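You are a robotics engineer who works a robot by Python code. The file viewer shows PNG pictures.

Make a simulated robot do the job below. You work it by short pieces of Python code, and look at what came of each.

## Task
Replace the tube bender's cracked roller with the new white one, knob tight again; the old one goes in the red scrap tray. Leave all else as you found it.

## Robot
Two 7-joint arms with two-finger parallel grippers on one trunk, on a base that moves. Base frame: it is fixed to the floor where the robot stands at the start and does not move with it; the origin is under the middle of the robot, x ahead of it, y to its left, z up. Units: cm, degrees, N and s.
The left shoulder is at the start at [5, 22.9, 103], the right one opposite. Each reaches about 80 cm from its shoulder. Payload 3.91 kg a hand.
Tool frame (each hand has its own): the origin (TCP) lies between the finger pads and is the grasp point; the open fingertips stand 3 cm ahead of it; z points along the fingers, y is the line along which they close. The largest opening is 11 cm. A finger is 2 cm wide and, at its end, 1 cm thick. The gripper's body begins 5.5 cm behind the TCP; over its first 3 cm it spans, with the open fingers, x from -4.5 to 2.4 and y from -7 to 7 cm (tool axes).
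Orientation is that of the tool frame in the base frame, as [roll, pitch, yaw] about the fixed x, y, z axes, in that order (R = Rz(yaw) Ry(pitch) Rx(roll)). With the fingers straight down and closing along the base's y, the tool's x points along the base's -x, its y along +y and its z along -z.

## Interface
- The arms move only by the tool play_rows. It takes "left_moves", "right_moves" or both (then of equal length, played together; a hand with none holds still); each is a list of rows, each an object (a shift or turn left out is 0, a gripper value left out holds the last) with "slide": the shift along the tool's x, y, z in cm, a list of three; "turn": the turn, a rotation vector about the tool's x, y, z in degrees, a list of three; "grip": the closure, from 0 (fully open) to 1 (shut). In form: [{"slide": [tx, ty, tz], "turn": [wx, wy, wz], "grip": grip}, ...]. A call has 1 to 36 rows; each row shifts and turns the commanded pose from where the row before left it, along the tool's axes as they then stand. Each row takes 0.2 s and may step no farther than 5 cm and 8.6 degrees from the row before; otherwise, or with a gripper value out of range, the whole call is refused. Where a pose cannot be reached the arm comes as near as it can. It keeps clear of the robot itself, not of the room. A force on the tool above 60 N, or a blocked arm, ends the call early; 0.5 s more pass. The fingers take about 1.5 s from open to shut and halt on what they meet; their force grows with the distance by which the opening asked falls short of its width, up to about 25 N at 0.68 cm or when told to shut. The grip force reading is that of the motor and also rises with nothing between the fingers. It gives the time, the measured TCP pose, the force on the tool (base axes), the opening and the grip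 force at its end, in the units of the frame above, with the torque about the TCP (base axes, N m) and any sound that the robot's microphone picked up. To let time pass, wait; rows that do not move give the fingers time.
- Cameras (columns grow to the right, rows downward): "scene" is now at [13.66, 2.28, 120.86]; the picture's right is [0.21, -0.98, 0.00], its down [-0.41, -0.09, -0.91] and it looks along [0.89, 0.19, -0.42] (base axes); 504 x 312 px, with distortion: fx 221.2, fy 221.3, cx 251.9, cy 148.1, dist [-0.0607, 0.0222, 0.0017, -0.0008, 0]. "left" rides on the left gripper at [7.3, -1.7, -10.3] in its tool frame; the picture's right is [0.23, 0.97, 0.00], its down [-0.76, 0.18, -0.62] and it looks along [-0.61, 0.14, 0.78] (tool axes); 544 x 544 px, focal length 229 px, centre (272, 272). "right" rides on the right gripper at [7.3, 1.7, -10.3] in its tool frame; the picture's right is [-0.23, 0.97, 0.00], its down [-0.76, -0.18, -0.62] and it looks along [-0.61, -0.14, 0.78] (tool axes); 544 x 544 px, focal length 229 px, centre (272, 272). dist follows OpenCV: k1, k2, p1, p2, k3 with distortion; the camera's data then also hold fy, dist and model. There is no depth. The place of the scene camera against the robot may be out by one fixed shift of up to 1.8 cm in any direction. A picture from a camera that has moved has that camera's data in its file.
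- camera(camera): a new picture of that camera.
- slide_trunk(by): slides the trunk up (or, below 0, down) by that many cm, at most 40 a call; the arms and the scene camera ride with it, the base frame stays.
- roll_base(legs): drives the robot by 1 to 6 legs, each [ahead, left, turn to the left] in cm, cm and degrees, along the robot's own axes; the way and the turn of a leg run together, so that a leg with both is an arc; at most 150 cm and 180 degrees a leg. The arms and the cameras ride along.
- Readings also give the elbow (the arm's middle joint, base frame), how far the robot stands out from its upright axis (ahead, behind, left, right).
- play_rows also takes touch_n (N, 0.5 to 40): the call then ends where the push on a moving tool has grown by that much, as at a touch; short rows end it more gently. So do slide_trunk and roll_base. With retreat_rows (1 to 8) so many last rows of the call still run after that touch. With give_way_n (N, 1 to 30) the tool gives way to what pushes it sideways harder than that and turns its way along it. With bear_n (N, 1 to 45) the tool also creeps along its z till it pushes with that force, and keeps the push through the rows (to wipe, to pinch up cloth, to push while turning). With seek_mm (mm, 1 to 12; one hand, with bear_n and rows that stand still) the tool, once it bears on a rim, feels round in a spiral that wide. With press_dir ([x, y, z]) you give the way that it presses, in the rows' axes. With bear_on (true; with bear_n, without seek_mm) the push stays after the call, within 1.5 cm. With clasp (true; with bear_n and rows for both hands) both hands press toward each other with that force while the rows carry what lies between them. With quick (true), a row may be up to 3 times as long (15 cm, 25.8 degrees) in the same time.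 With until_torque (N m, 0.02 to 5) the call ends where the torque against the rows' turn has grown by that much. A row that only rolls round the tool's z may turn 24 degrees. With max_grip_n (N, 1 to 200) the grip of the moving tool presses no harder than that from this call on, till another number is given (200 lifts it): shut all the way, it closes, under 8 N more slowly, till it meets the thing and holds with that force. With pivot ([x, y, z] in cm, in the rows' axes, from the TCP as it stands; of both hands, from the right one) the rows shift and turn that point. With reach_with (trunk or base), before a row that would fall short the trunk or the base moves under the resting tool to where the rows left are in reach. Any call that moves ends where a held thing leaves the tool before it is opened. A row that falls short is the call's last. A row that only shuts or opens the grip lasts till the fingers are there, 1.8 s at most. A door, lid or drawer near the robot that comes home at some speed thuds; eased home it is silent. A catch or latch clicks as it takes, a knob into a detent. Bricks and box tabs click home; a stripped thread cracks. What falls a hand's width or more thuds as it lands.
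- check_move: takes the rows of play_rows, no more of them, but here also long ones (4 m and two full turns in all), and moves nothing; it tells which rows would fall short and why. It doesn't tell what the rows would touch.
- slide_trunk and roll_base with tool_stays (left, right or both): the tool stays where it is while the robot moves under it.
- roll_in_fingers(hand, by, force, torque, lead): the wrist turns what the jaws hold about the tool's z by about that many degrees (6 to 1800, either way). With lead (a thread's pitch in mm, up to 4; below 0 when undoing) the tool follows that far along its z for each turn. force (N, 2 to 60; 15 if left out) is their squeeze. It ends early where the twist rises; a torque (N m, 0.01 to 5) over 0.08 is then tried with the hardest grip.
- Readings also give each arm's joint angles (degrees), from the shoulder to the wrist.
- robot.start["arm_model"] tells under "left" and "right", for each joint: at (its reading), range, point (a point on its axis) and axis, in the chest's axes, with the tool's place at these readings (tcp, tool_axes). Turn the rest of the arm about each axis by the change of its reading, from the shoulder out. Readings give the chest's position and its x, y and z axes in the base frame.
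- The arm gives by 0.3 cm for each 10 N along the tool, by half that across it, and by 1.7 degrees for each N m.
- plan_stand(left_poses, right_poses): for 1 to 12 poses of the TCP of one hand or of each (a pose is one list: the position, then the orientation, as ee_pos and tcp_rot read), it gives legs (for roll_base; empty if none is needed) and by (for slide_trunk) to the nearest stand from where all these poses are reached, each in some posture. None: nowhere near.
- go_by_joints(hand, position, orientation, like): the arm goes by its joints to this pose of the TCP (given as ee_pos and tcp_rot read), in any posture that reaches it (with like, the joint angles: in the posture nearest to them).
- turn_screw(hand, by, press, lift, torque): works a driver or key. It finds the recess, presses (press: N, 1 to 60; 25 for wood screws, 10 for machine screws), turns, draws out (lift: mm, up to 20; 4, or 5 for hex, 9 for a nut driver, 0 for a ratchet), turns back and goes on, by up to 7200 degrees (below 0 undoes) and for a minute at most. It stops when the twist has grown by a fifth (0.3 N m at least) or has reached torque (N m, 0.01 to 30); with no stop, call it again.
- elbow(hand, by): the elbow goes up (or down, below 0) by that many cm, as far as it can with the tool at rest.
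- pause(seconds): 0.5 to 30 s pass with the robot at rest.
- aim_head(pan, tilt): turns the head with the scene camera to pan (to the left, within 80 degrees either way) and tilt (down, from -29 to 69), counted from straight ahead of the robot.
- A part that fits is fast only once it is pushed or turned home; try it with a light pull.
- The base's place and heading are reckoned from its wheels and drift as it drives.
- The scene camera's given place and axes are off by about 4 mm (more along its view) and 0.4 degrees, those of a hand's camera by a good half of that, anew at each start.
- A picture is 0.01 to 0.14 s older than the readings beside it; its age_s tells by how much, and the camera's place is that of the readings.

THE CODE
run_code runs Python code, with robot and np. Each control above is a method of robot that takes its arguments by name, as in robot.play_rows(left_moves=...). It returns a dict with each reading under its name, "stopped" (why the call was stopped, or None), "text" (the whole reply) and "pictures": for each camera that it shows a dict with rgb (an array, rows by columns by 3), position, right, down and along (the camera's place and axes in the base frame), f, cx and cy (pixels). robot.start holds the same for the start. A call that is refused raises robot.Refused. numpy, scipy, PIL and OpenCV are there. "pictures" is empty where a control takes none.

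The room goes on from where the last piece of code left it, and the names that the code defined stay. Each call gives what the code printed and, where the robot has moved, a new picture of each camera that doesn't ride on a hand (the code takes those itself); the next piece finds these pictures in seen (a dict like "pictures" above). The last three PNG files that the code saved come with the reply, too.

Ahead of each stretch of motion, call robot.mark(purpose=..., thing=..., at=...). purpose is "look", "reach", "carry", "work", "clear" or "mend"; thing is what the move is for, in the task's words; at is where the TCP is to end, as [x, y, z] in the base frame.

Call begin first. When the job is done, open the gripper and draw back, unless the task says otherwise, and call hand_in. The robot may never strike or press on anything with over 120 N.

Request:
begin()

```text
The code runs in /workdir/runs/start0.
clock: 0.0
left_ee_pos: [34.62, 23.13, 106.37]
left_tcp_rot: [179.9, 0.0, -180.0]
left_ft_force: [0.1, -0.5, 0.1]
left_moment: [0.0, -0.01, 0.02]
left_width: 10.99
left_gripper_force: 0.0
left_joint angles: [-15.2, 135.8, 41.8, 112.7, 137.4, -88.0, 45.3]
left_elbow: [12.45, 43.68, 124.92]
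right_ee_pos: [40.96, -7.23, 101.04]
right_tcp_rot: [-180.0, 0.0, 180.0]
right_ft_force: [0.6, -0.2, 0.0]
right_moment: [0.03, -0.01, 0.0]
right_width: 10.99
right_gripper_force: 0.1
right_joint angles: [96.0, 23.2, -65.8, 98.8, -79.7, 115.2, -100.9]
right_elbow: [34.02, -33.24, 106.88]
trunk travel left (down, up): [-25.0, 25.3]
robot x, y, heading: [-0.11, 0.25, -0.0]
stands out: [45.5, 29.5, 50.9, 40.1]
chest position: [0.04, -0.12, 102.98]
chest axes: [[1.0, 0.0, 0.0], [0.0, 1.0, 0.0], [0.0, 0.0, 1.0]]
head pan, tilt: [12.0, 24.5]
at 0 s; pictures: scene
```

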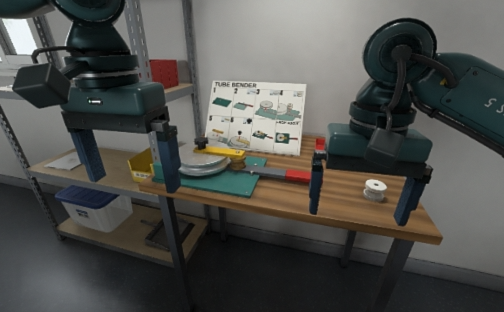

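```python
from PIL import Image
import numpy as np, cv2
def save(p,name,scale=1,crop=None):
    im=Image.fromarray(p['rgb'])
    if crop: im=im.crop(crop)
    if scale!=1: im=im.resize((int(im.width*scale),int(im.height*scale)),Image.LANCZOS)
    im.save(name)
print(robot.start.keys())
P={}
for c in ['scene','left','right']:
    r=robot.camera(camera=c)
    P[c]=r['pictures'][c]
    print({k:v for k,v in P[c].items() if k!='rgb'})
save(P['scene'],'s.png',3)
save(P['left'],'l.png',2)
save(P['right'],'r.png',2)
print(robot.start['arm_model'])
```

```text
dict_keys(['stopped', 'text', 'clock', 'left_ee_pos', 'left_tcp_rot', 'left_ft_force', 'left_moment', 'left_width', 'left_gripper_force', 'left_joint angles', 'left_elbow', 'right_ee_pos', 'right_tcp_rot', 'right_ft_force', 'right_moment', 'right_width', 'right_gripper_force', 'right_joint angles', 'right_elbow', 'trunk travel left (down, up)', 'robot x, y, heading', 'stands out', 'chest position', 'chest axes', 'head pan, tilt', 'pictures', 'arm_model'])
{'position': array([ 13.66,   2.28, 120.86]), 'right': array([ 0.2081, -0.9781,  0.    ]), 'down': array([-0.4064, -0.0865, -0.9096]), 'along': array([ 0.8897,  0.1893, -0.4155]), 'f': 221.2, 'cx': 251.9, 'cy': 148.1, 'fy': 221.3, 'dist': array([-0.0607,  0.0222,  0.0017, -0.0008,  0.    ]), 'model': 'radial', 'age_s': 0.04}
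{'position': array([ 27.26,  21.5 , 116.7 ]), 'right': array([-2.299e-01,  9.732e-01, -9.000e-04]), 'down': array([0.7607, 0.1802, 0.6236]), 'along': array([ 0.6069,  0.1427, -0.7818]), 'f': 228.9, 'cx': 272.0, 'cy': 272.0, 'age_s': 0.05}
{'position': array([ 33.84,  -5.52, 111.08]), 'right': array([0.2289, 0.9734, 0.0016]), 'down': array([ 0.7612, -0.18  ,  0.623 ]), 'along': array([ 0.6067, -0.1414, -0.7823]), 'f': 228.9, 'cx': 272.0, 'cy': 272.0, 'age_s': 0.043}
{'left': {'at': [-15.19, 135.77, 41.76, 112.73, 137.35, -88.04, 45.32], 'range': [[-66.0, 170.0], [-23.0, 147.0], [-147.0, 147.0], [2.0, 144.0], [-164.0, 164.0], [-115.0, 115.0], [-172.0, 172.0]], 'point': [[5.0, 16.46, 0.0], [5.0, 22.9, 0.0], [6.75, 29.39, 6.43], [12.5, 43.57, 21.94], [20.26, 37.67, 23.09], [34.61, 23.2, 22.4], [34.62, 23.2, 16.9]], 'axis': [[0.0, -1.0, 0.0], [0.9651, 0.0, -0.262], [-0.1877, -0.6975, -0.6915], [0.5064, 0.5345, -0.6766], [-0.7037, 0.7097, 0.0339], [-0.7101, -0.7041, -0.0007], [-0.0007, -0.0003, 1.0]], 'slides': [False, False, False, False, False, False, False], 'tcp': [34.62, 23.2, 3.4], 'tool_axes': [[-1.0, -0.0013, -0.0007], [-0.0013, 1.0, 0.0003], [0.0007, 0.0003, -1.0]]}, 'right': {'at': [95.97, 23.19, -65.8, 98.79, -79.65, 115.16, -100.9], 'range': [[-66.0, 170.0], [-23.0, 147.0], [-147.0, 147.0], [2.0, 144.0], [-164.0, 164.0], [-115.0, 115.0], [-172.0, 172.0]], 'point': [[5.0, -16.46, 0.0], [5.0, -22.9, 0.0], [13.5, -26.56, 0.89], [33.97, -33.43, 3.86], [37.52, -25.42, 8.26], [41.01, -7.29, 16.94], [41.01, -7.29, 11.44]], 'axis': [[0.0, -1.0, 0.0], [0.1041, 0.0, -0.9946], [0.9142, -0.3937, 0.0957], [-0.2554, -0.3768, 0.8904], [0.1712, 0.8888, 0.4252], [-0.982, 0.1891, 0.0], [0.0, 0.0, -1.0]], 'slides': [False, False, False, False, False, False, False], 'tcp': [41.01, -7.29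, -2.06], 'tool_axes': [[-1.0, 0.0001, 0.0], [0.0001, 1.0, 0.0], [0.0, 0.0, -1.0]]}}
at 0 s; pictures: s.png, l.png, r.png
```

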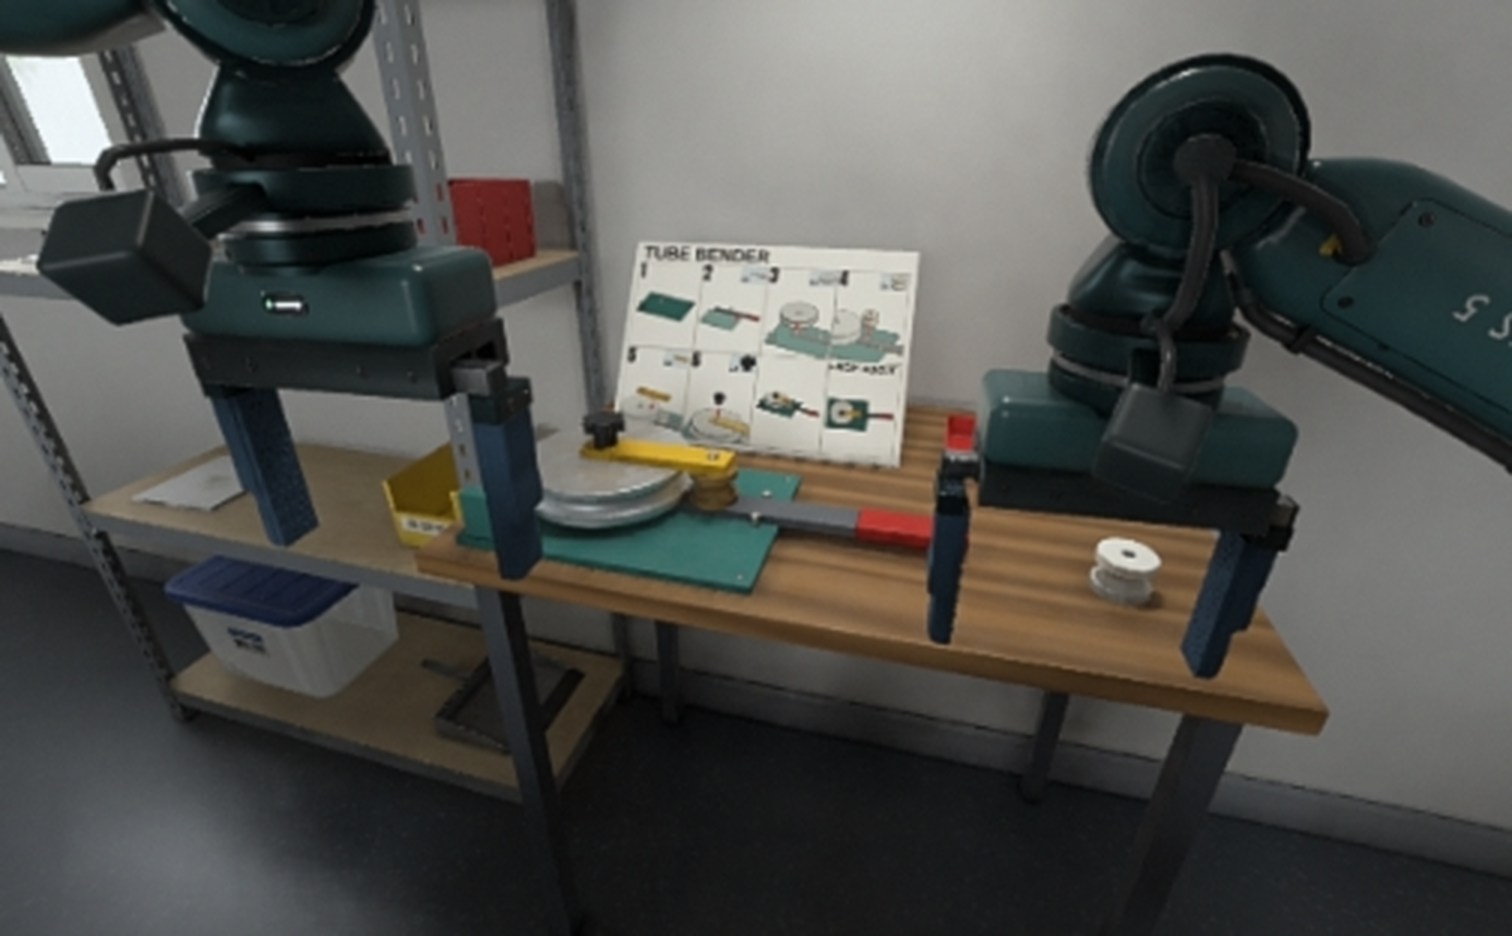

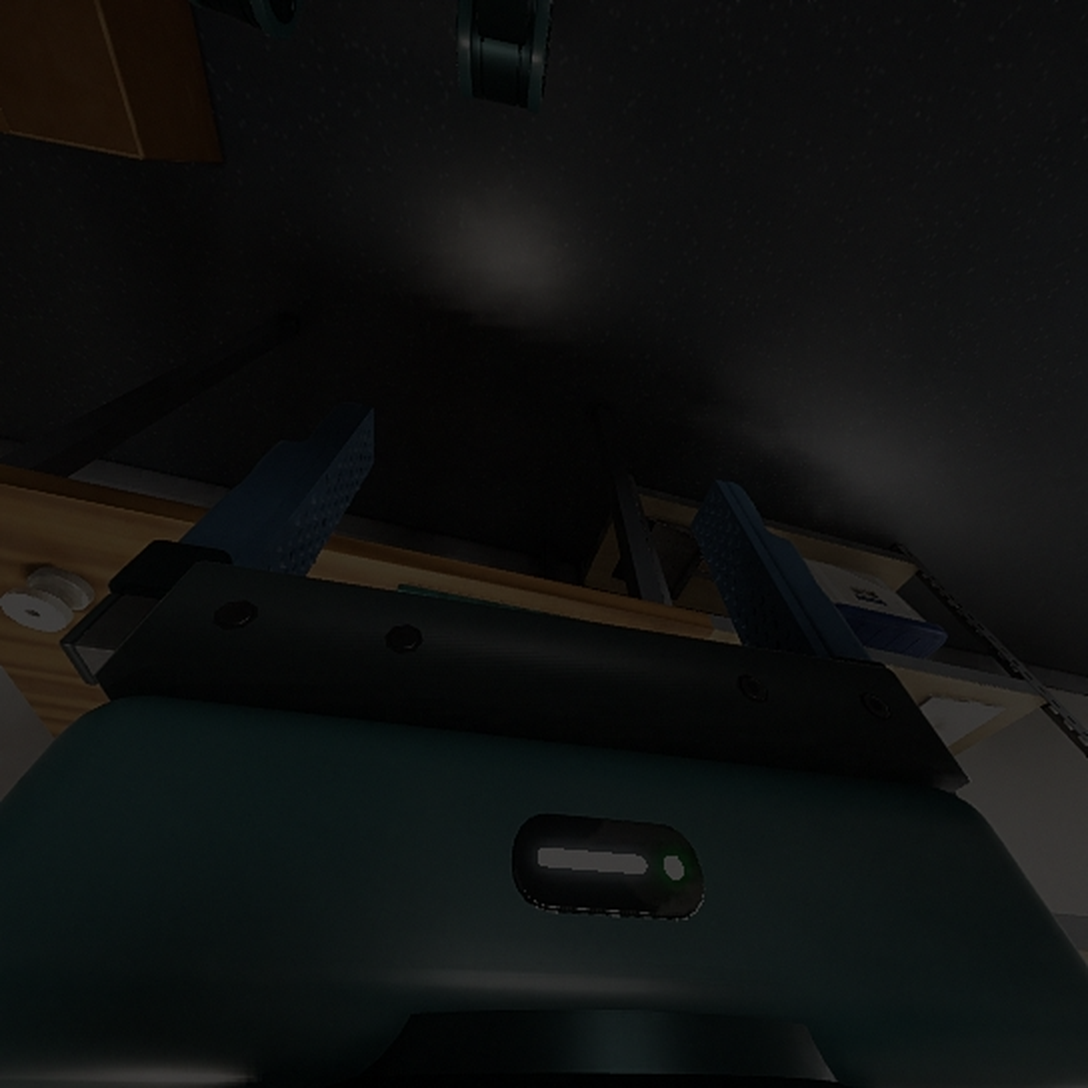

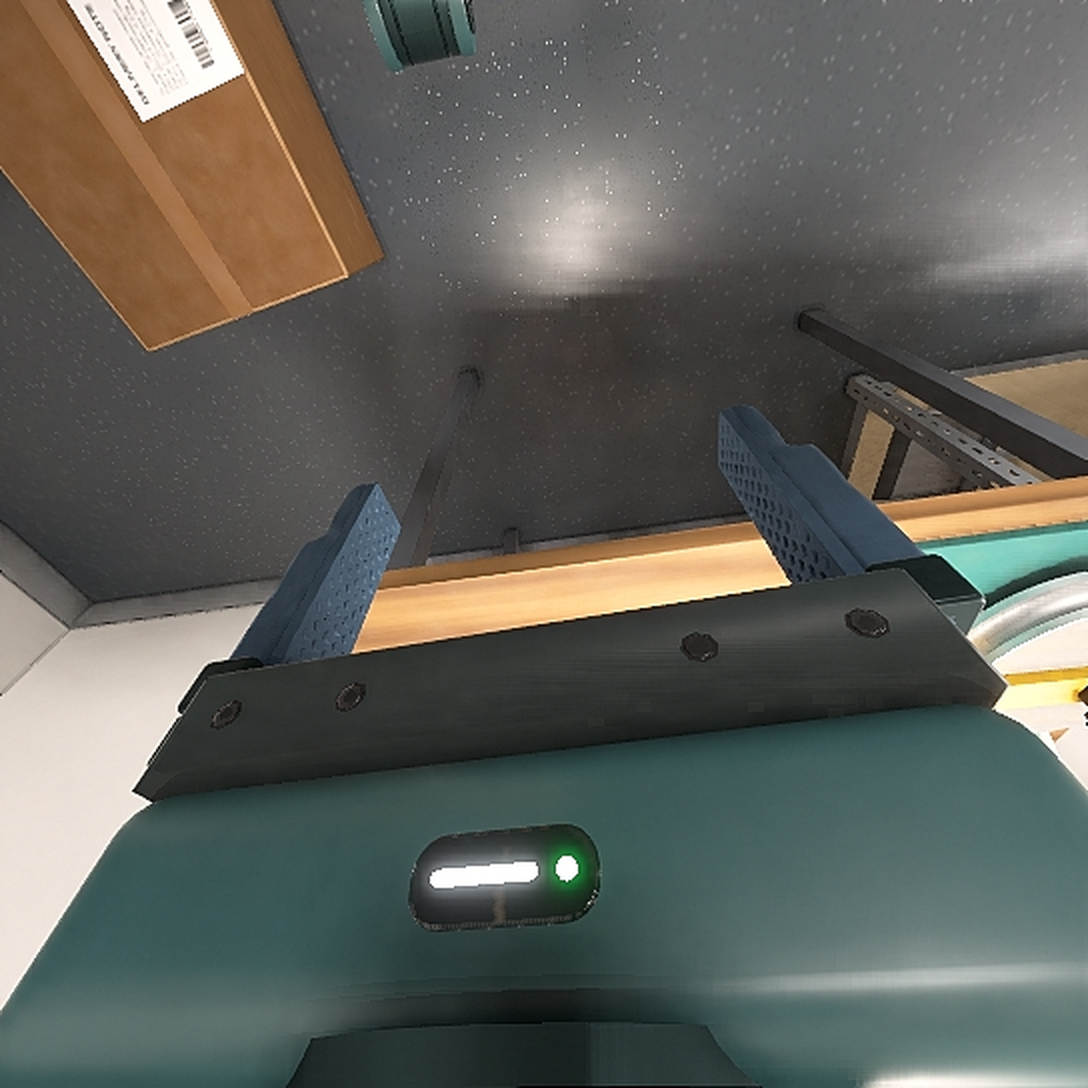

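```python
save(P['scene'],'a.png',10,(195,75,320,165))
save(P['scene'],'b.png',8,(140,125,330,210))
def ray(p,u,v):
    if 'dist' in p:
        K=np.array([[p['f'],0,p['cx']],[0,p.get('fy',p['f']),p['cy']],[0,0,1]])
        x,y=cv2.undistortPoints(np.array([[[u,v]]],float),K,np.array(p['dist']))[0,0]
    else:
        x,y=(u-p['cx'])/p['f'],(v-p['cy'])/p['f']
    d=np.array(p['along'])+x*np.array(p['right'])+y*np.array(p['down'])
    return np.array(p['position'],float),d/np.linalg.norm(d)
def onz(p,u,v,z):
    o,d=ray(p,u,v); return o+d*(z-o[2])/d[2]
def tri(*obs):
    A=np.zeros((3,3));b=np.zeros(3);rs=[]
    for p,u,v in obs:
        o,d=ray(p,u,v);M=np.eye(3)-np.outer(d,d);A+=M;b+=M@o;rs.append((o,M))
    X=np.linalg.solve(A,b)
    return X,[round(float(np.linalg.norm(M@(X-o))),2) for o,M in rs]
def proj(p,X):
    X=np.atleast_2d(np.array(X,float))-np.array(p['position'])
    c=np.stack([X@np.array(p['right']),X@np.array(p['down']),X@np.array(p['along'])],1)
    K=np.array([[p['f'],0,p['cx']],[0,p.get('fy',p['f']),p['cy']],[0,0,1]])
    return cv2.projectPoints(c,np.zeros(3),np.zeros(3),K,np.array(p.get('dist',np.zeros(5)),float))[0][:,0]
np.set_printoptions(precision=2,suppress=True)
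print('roller top',tri((P['scene'],1129/3,553/3),(P['left'],32/2,613/2)))
print('plate corner',tri((P['scene'],752/3,590/3),(P['left'],399/2,587/2)))
print('table corner',tri((P['scene'],417/3,556/3),(P['left'],712/2,630/2)))
```

```text
roller top (array([ 74.37, -22.64,  83.98]), [0.29, 0.29])
plate corner (array([65.45, 13.86, 80.48]), [0.41, 0.41])
table corner (array([63.85, 50.55, 80.44]), [0.26, 0.26])
at 0 s; pictures: a.png, b.png
```

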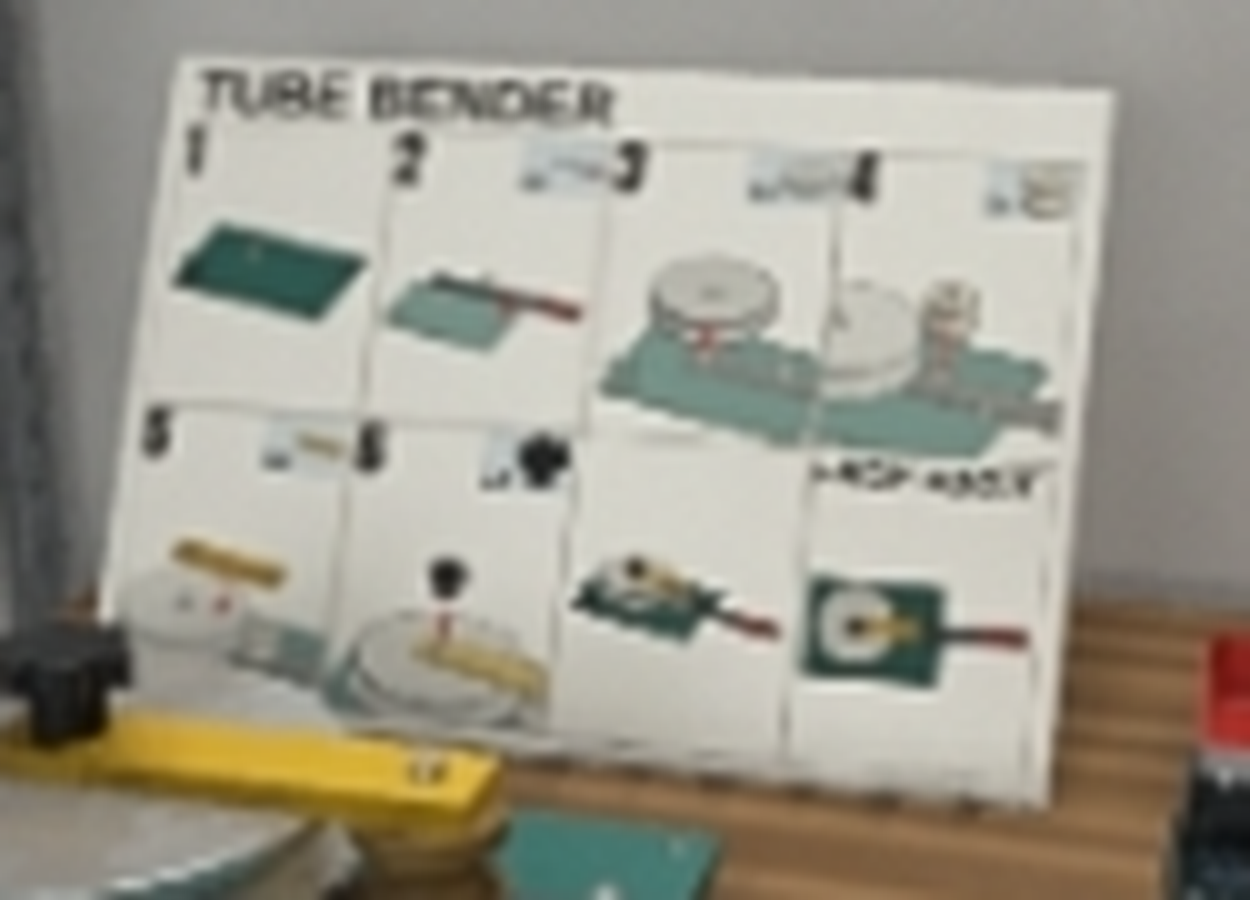

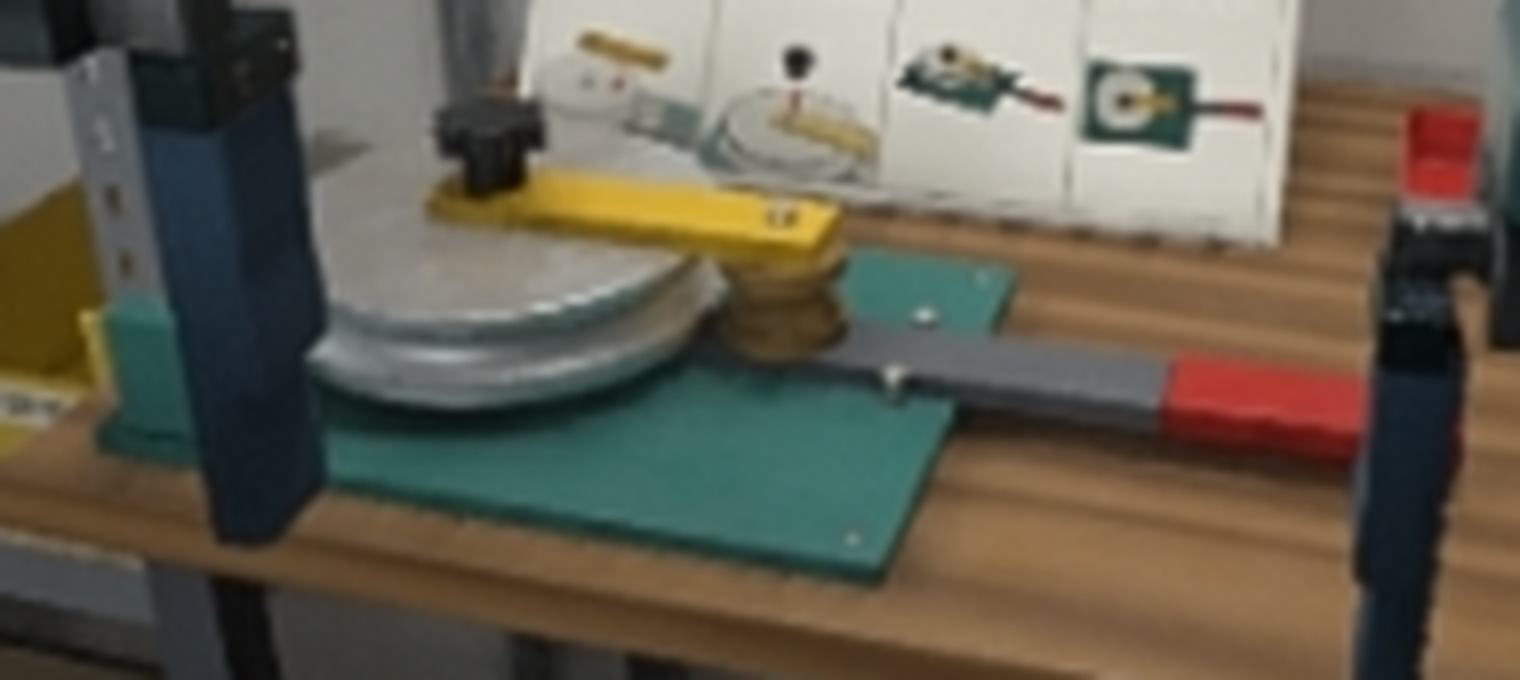

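```python
s=P['scene']
for n,(u,v,z) in dict(knobtop=(603,418,90),linkpin=(713,455,86.5),oldroller=(713,500,82),plateFR=(752,590,80),plateBR=(802,476,80.8),plateFL=(458,540,80.8),
   tabFL=(417,556,80),tabFR=(1327,714,80),tabBack=(930,406,80),redh=(858,512,82),redend=(965,530,82),sheetBR=(898,467,80),tray=(948,450,80),trayb=(948,415,84),white=(1123,592,80)).items():
    print(n,onz(s,u/3,v/3,z))
r=P['right']
for n,(u,v,z) in dict(box1=(150,350,20),box2=(347,276,20),box3=(384,257,0),leg1=(470,377,0),leg2=(808,318,0),wheel=(420,50,5)).items():
    print(n,onz(r,u/2,v/2,z))
l=P['left']
for n,(u,v,z) in dict(box3=(221,162,0),leg1=(288,322,0),leg2=(597,410,0),wheel=(500,90,5)).items():
    print(n,onz(l,u/2,v/2,z))
print(tri((r,347/2,276/2),(l,143/2,157/2)))
print(tri((r,420/2,66/2),(l,268/2,30/2)))
```

```text
knobtop [83.46 36.33 90.  ]
linkpin [83.13 22.32 86.5 ]
oldroller [80.21 21.64 82.  ]
plateFR [66.72 13.95 80.  ]
plateBR [90.89 12.48 80.8 ]
plateFL [67.5  47.65 80.8 ]
tabFL [64.72 51.07 80.  ]
tabFR [ 60.   -34.75  80.  ]
tabBack [122.75  -4.92  80.  ]
redh [80.95  4.52 82.  ]
redend [79.43 -7.38 82.  ]
sheetBR [97.88  0.08 80.  ]
tray [105.08  -7.04  80.  ]
trayb [108.86  -6.76  84.  ]
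white [ 73.85 -22.89  80.  ]
box1 [ 41.41 -84.01  20.  ]
box2 [ 38.81 -41.62  20.  ]
box3 [ 38.53 -40.43   0.  ]
leg1 [ 65.96 -31.16   0.  ]
leg2 [70.86 46.38  0.  ]
wheel [ 13.67 -20.89   5.  ]
box3 [ 39.31 -40.75   0.  ]
leg1 [ 66.74 -31.15   0.  ]
leg2 [70.53 46.02  0.  ]
wheel [17.26 11.17  5.  ]
(array([ 38.88, -40.43,  22.84]), [0.24, 0.24])
(array([ 19.94, -17.97,  27.01]), [0.8, 0.8])
at 0 s; pictures: none, as the robot has not moved
```

```python
print('shelf post foot',onz(r,853/2,382/2,0), 'far post', onz(s,185/3,715/3,0), onz(s,625/3,695/3,0))
print(onz(s,400/3,30/3,135),onz(s,460/3,440/3,90))
print(robot.plan_stand(left_poses=[[82,36,89,180,0,180],[82,36,100,180,0,180]],right_poses=[[82,28,87,180,0,-90],[81,22,84,180,0,-90],[74,-23,83,180,0,180],[108,-12,88,180,0,180]]))
```

```text
shelf post foot [88.38 58.72  0.  ] far post [ 94.4  157.29   0.  ] [123.72  57.9    0.  ]
[ 98.41  66.6  135.  ] [73.9  49.81 90.  ]
{'stopped': None, 'text': 'legs: [[45.0, 15.0, 0.0], [0.0, 0.0, 15.0]]\nby: 0.0', 'legs': [[45.0, 15.0, 0.0], [0.0, 0.0, 15.0]], 'by': 0.0, 'pictures': {}}
at 0 s; pictures: scene
```

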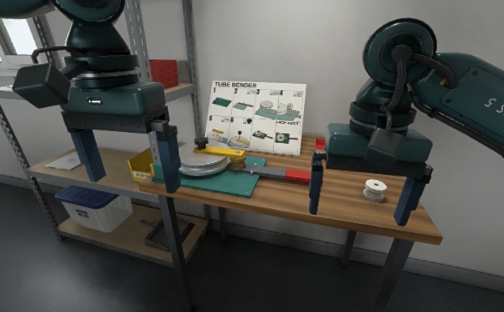

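```python
from scipy.spatial.transform import Rotation as Rot
from scipy.optimize import least_squares
AM=robot.start['arm_model']
def fk(hand,q,full=False):
    m=AM[hand];R=np.eye(3);t=np.zeros(3);pts=[]
    for i in range(7):
        a=np.array(m['axis'][i]);a/=np.linalg.norm(a);p=np.array(m['point'][i])
        pts.append(R@p+t)
        Ri=Rot.from_rotvec(a*np.radians(q[i]-m['at'][i])).as_matrix()
        t=t+R@(p-Ri@p);R=R@Ri
    T=R@np.array(m['tool_axes']).T;x=R@np.array(m['tcp'])+t
    return (x,T,pts) if full else (x,T)
def RPY(r): return Rot.from_euler('xyz',r,degrees=True).as_matrix()
def ik(hand,x,R,chest,q0):
    rg=np.array(AM[hand]['range']);mid=rg.mean(1);hw=(rg[:,1]-rg[:,0])/2
    def f(q):
        p,T=fk(hand,q)
        return np.r_[(p+chest-x)*3,Rot.from_matrix(T@R.T).as_rotvec()*150,1.0*((q-mid)/hw)**3,0.003*(q-q0)]
    o=least_squares(f,np.clip(q0,rg[:,0]+.5,rg[:,1]-.5),bounds=(rg[:,0],rg[:,1]))
    p,T,pts=fk(hand,o.x,True)
    return o.x,np.linalg.norm(p+chest-x),np.degrees(Rot.from_matrix(T@R.T).magnitude()),pts[3]+chest
def down(yaw,tilt=0,tdir=0):
    # yaw: turn about base z from the start orientation; tilt: fingers lean toward heading tdir
    R=Rot.from_euler('z',yaw,degrees=True).as_matrix()@RPY([180,0,180])
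    ax=np.array([np.sin(np.radians(tdir)),-np.cos(np.radians(tdir)),0])
    return Rot.from_rotvec(ax*np.radians(tilt)).as_matrix()@R
for ch in [np.array([36,10,103.]),np.array([38,8,113.])]:
    print(ch)
    for h,x,R in [('left',[82,36,89],down(0)),('left',[82,36,89],down(-90)),('left',[82,36,89],down(90)),('left',[72,36,110],down(0)),('right',[82,28,87],down(90)),('right',[81,22,84],down(90)),('right',[81,22,84],down(0)),('right',[74,-23,83],down(0)),('right',[74,-23,83],down(90)),('right',[108,-12,86],down(0,30)),('right',[72,0,82],down(90))]:
        q,e,ea,el=ik(h,np.array(x),R,ch,np.array(AM[h]['at']))
        print(h,x,q.round(0),round(e,1),round(ea,1),el.round(0))
```

```text
[ 36.  10. 103.]
left [82, 36, 89] [-50. 135.  44. 102. 115. -71.  42.] 0.0 0.0 [ 59.  54. 117.]
left [82, 36, 89] [-50. 135.  45. 102. 115. -72. -48.] 0.0 0.0 [ 59.  54. 117.]
left [82, 36, 89] [-49. 136.  43. 102. 116. -70. 131.] 0.0 0.0 [ 59.  54. 117.]
left [72, 36, 110] [-20. 131.  50. 104. 134. -99.  43.] 0.0 0.0 [ 50.  55. 123.]
right [82, 28, 87] [  94.  -11.  -90.   81.  -90.   89. -172.] 9.1 7.3 [ 71.  -5. 105.]
right [81, 22, 84] [  94.   -3.  -94.   90.  -90.   85. -172.] 7.5 6.3 [ 72.  -9. 105.]
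right [81, 22, 84] [  95.   -9.  -98.   67.  -82.   84. -105.] 0.0 0.0 [ 71.  -6. 106.]
right [74, -23, 83] [  87.   75.  -89.  119.  -91.   89. -136.] 0.0 0.0 [ 51. -42. 103.]
right [74, -23, 83] [  68.   50.  -59.  144.  -88.  115. -172.] 18.1 9.7 [ 61. -36.  96.]
right [108, -12, 86] [  91.   22.  -94.   47. -101.   61. -151.] 0.0 0.0 [ 70. -23. 103.]
right [72, 0, 82] [ 104.   30. -110.  127.  -90.   73. -172.] 4.1 3.3 [ 68. -27. 109.]
[ 38.   8. 113.]
left [82, 36, 89] [-56. 134.  35. 107. 106. -57.  44.] 0.0 0.0 [ 63.  52. 124.]
left [82, 36, 89] [-57. 134.  35. 107. 106. -57. -45.] 0.0 0.0 [ 63.  52. 124.]
left [82, 36, 89] [-56. 135.  33. 107. 107. -56. 134.] 0.0 0.0 [ 63.  52. 124.]
left [72, 36, 110] [-18. 123.  38. 121. 125. -87.  46.] 0.0 0.0 [ 50.  56. 129.]
right [82, 28, 87] [  91.  -16. -104.   76.  -90.   75. -172.] 7.8 6.7 [ 72.  -4. 113.]
right [81, 22, 84] [  92.  -10. -111.   84.  -90.   69. -172.] 6.0 5.5 [ 73.  -8. 113.]
right [81, 22, 84] [  81.  -12.  -98.   64.  -95.   81. -103.] 0.0 0.0 [ 72.  -6. 108.]
right [74, -23, 83] [  68.   72.  -88.  120. -105.   78. -131.] 0.0 0.0 [ 53. -44. 109.]
right [74, -23, 83] [ 109.   44. -147.  133. -118.   53. -172.] 10.3 7.5 [ 65. -36. 119.]
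right [108, -12, 86] [  82.   22.  -97.   52. -108.   52. -142.] 0.0 0.0 [ 72. -25. 109.]
right [72, 0, 82] [ 112.   12. -139.  119.  -90.   42. -172.] 0.5 0.5 [ 72. -20. 123.]
at 0 s; pictures: none, as the robot has not moved
```

```python
robot.mark(purpose='reach',thing="tube bender's knob",at=[70.6,36.1,106.4])
r=robot.roll_base(legs=[[36,13,0]])
print(r['text'])
r=robot.aim_head(pan=5,tilt=42)
def shots(cs=('scene','left','right')):
    return {c:robot.camera(camera=c)['pictures'][c] for c in cs}
P1=shots()
def bright(p,g=0.6):
    q=dict(p);q['rgb']=(255*(p['rgb']/255.)**g).astype(np.uint8);return q
save(P1['scene'],'s.png',3)
save(bright(P1['left']),'l.png',2)
save(P1['right'],'r.png',2)
```

```text
clock: 2.7
left_ee_pos: [70.68, 36.15, 106.32]
left_tcp_rot: [179.9, 0.0, -179.6]
left_ft_force: [0.5, 1.2, 0.2]
left_moment: [0.01, 0.01, 0.0]
left_width: 10.99
left_gripper_force: 0.0
left_joint angles: [-15.2, 135.8, 41.8, 112.7, 137.3, -88.0, 45.3]
left_elbow: [48.46, 56.14, 124.85]
right_ee_pos: [77.25, 5.54, 100.82]
right_tcp_rot: [179.9, -0.1, -179.7]
right_ft_force: [-0.6, 0.6, -0.5]
right_moment: [0.01, -0.02, 0.01]
right_width: 10.99
right_gripper_force: 0.1
right_joint angles: [96.0, 23.2, -65.8, 98.8, -79.7, 115.2, -100.9]
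right_elbow: [70.09, -20.76, 106.64]
trunk travel left (down, up): [-25.0, 25.3]
robot x, y, heading: [35.9, 12.76, 0.3]
stands out: [45.5, 29.5, 50.9, 40.1]
chest position: [36.25, 12.7, 103.03]
chest axes: [[1.0, 0.0054, -0.0002], [-0.0054, 1.0, -0.0001], [0.0002, 0.0001, 1.0]]
head pan, tilt: [12.0, 24.6]
at 4 s; pictures: scene, s.png, l.png, r.png
```

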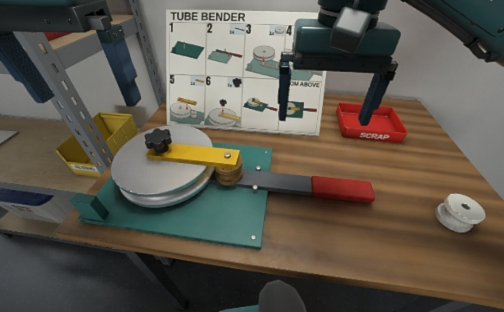

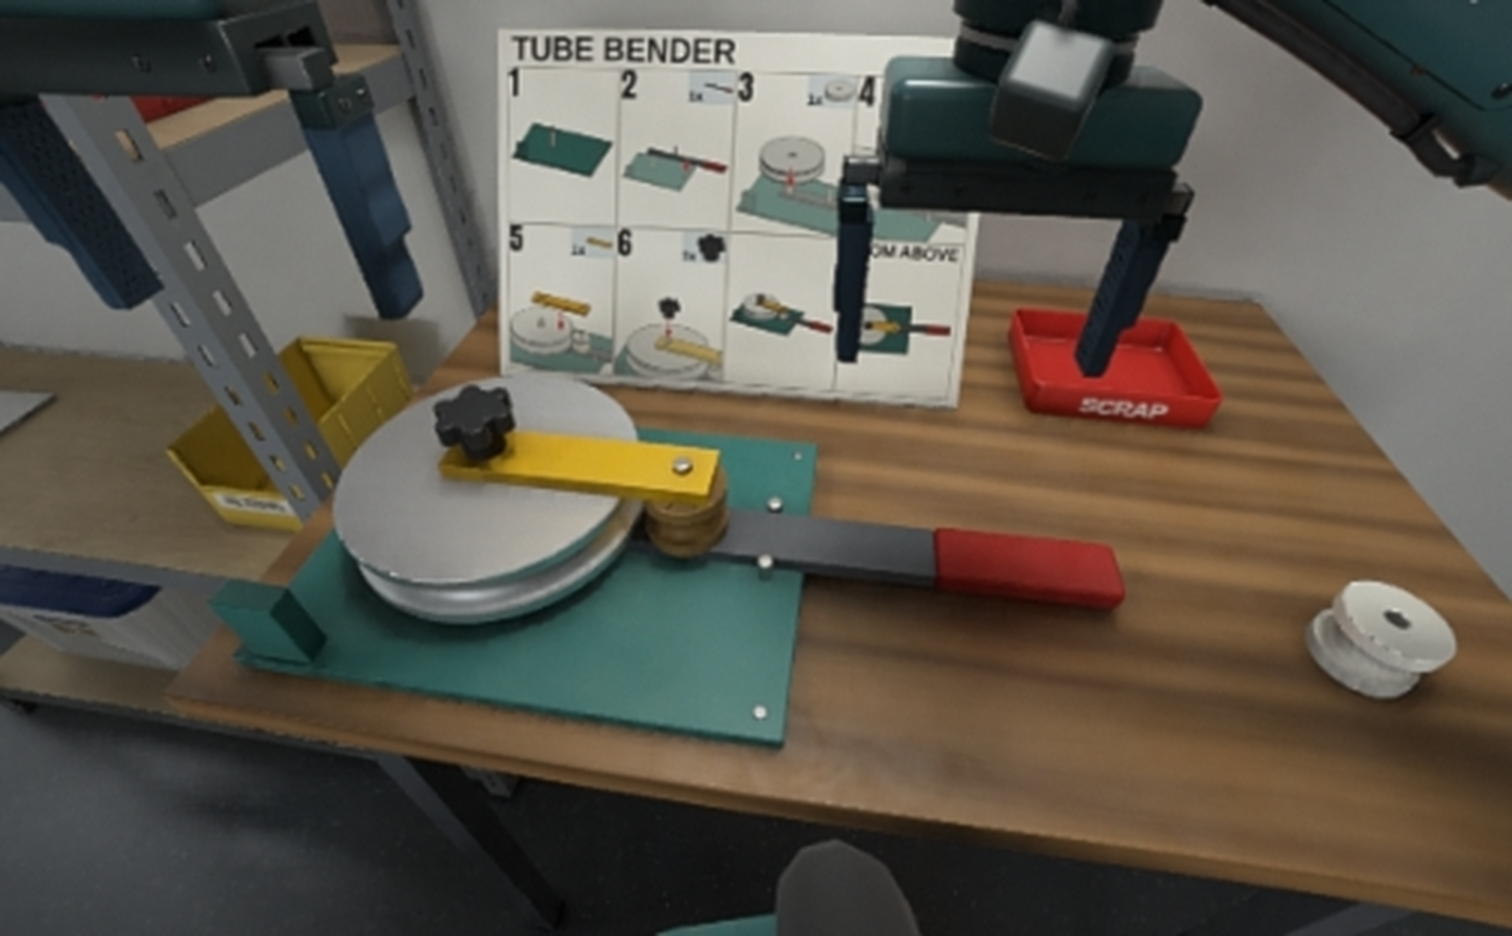

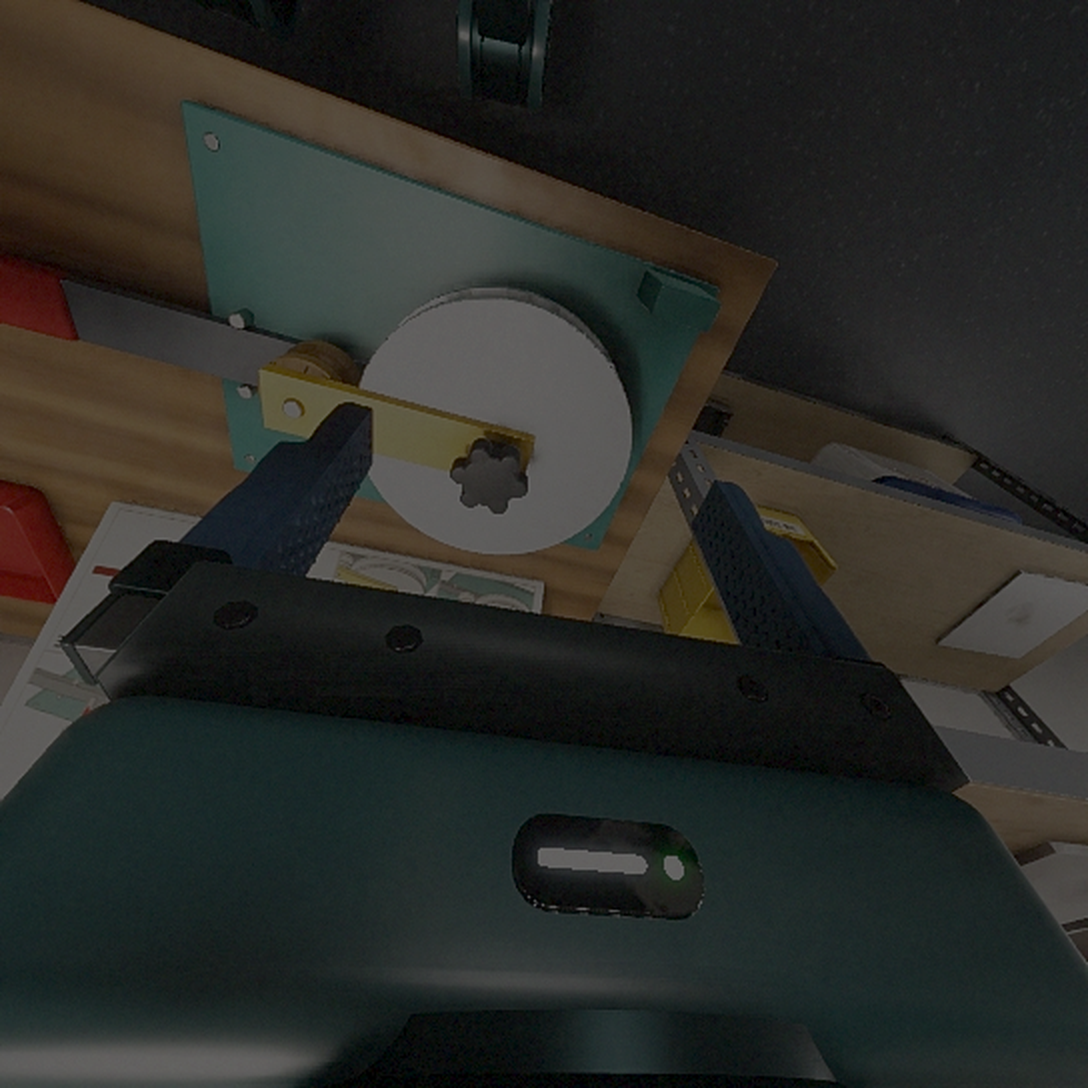

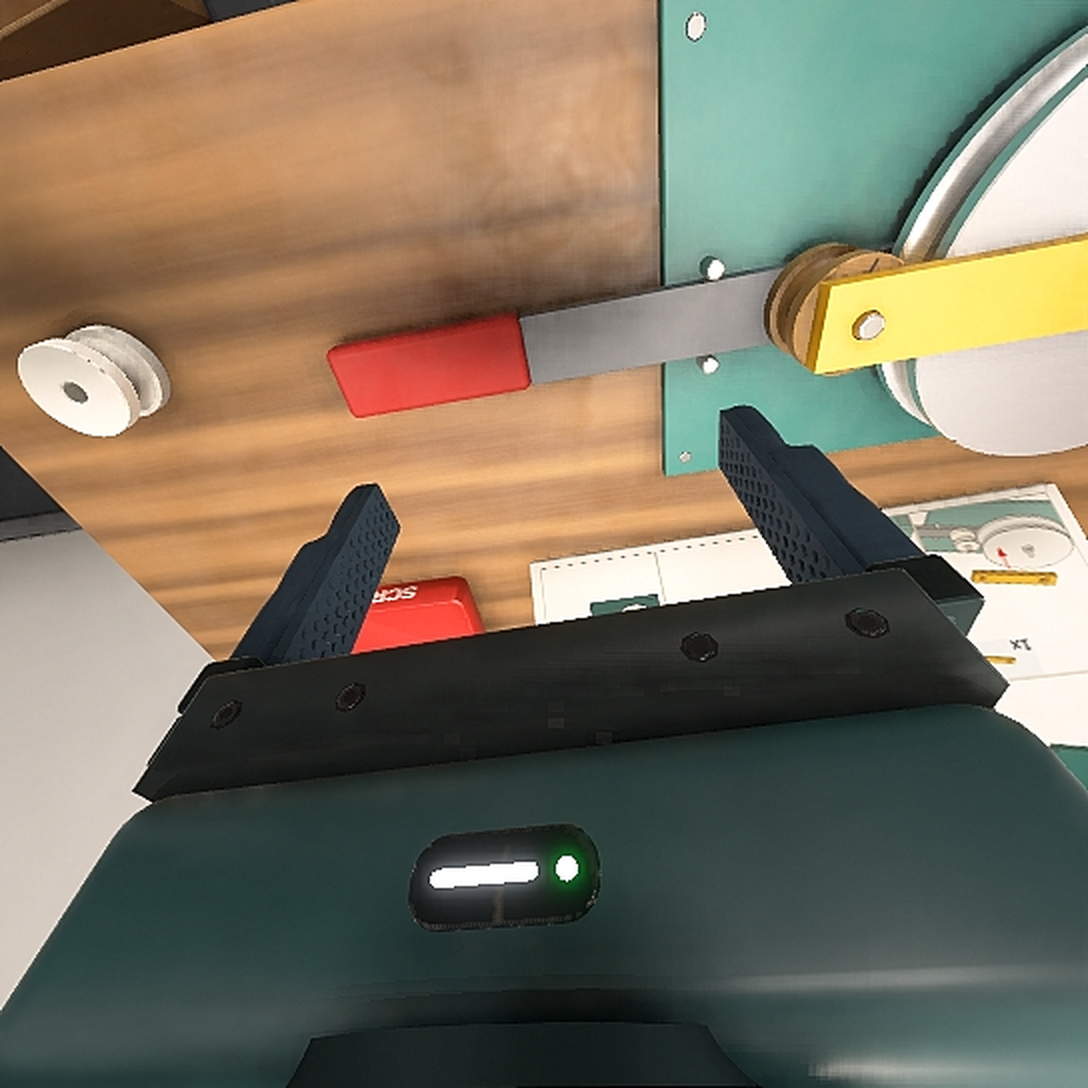

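```python
def avg(c,n=6):
    ps=[robot.camera(camera=c)['pictures'][c] for i in range(n)]
    p=dict(ps[-1]);p['f32']=np.mean([q['rgb'].astype(float) for q in ps],0);p['rgb']=p['f32'].round().astype(np.uint8);return p
from PIL import ImageDraw
def zoom(p,name,box,sc,gain=1,g=1,pts=None,grid=10):
    a=p.get('f32',p['rgb']).astype(np.float32)
    a=np.clip(255*(np.clip(a*gain,0,255)/255)**g,0,255)
    x0,y0,x1,y1=box
    # output pixel (i,j) shows source (x0+i/sc, y0+j/sc), source pixel centres at integers
    M=np.array([[1/sc,0,x0],[0,1/sc,y0]],np.float32)
    b=cv2.warpAffine(a,M,(int((x1-x0)*sc),int((y1-y0)*sc)),flags=cv2.INTER_CUBIC|cv2.WARP_INVERSE_MAP)
    im=Image.fromarray(np.clip(b,0,255).astype(np.uint8));d=ImageDraw.Draw(im)
    if grid:
        for x in range(int(np.ceil(x0/grid))*grid,x1,grid): d.line([((x-x0)*sc,0),((x-x0)*sc,8)],fill='cyan');d.text(((x-x0)*sc+2,8),str(x),fill='cyan')
        for y in range(int(np.ceil(y0/grid))*grid,y1,grid): d.line([(0,(y-y0)*sc),(8,(y-y0)*sc)],fill='cyan');d.text((10,(y-y0)*sc-4),str(y),fill='cyan')
    if pts is not None:
        for u,v in proj(p,pts):
            x,y=(u-x0)*sc,(v-y0)*sc;d.ellipse([x-1.5,y-1.5,x+1.5,y+1.5],fill='magenta')
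    im.save(name)
P1={c:avg(c) for c in ['scene','left','right']}
zoom(P1['scene'],'s.png',(130,115,270,200),10)
zoom(P1['left'],'l.png',(110,150,280,270),8,gain=4,g=.8)
zoom(P1['right'],'r.png',(340,100,544,210),7)
for c in P1: print({k:v for k,v in P1[c].items() if k in('position','along')})
```

```text
{'position': array([ 48.91,  13.62, 117.68]), 'along': array([ 0.74,  0.07, -0.67])}
{'position': array([ 63.43,  34.31, 116.66]), 'along': array([ 0.61,  0.15, -0.78])}
{'position': array([ 70.17,   7.39, 111.13]), 'along': array([ 0.61, -0.14, -0.78])}
at 4 s; pictures: s.png, l.png, r.png
```

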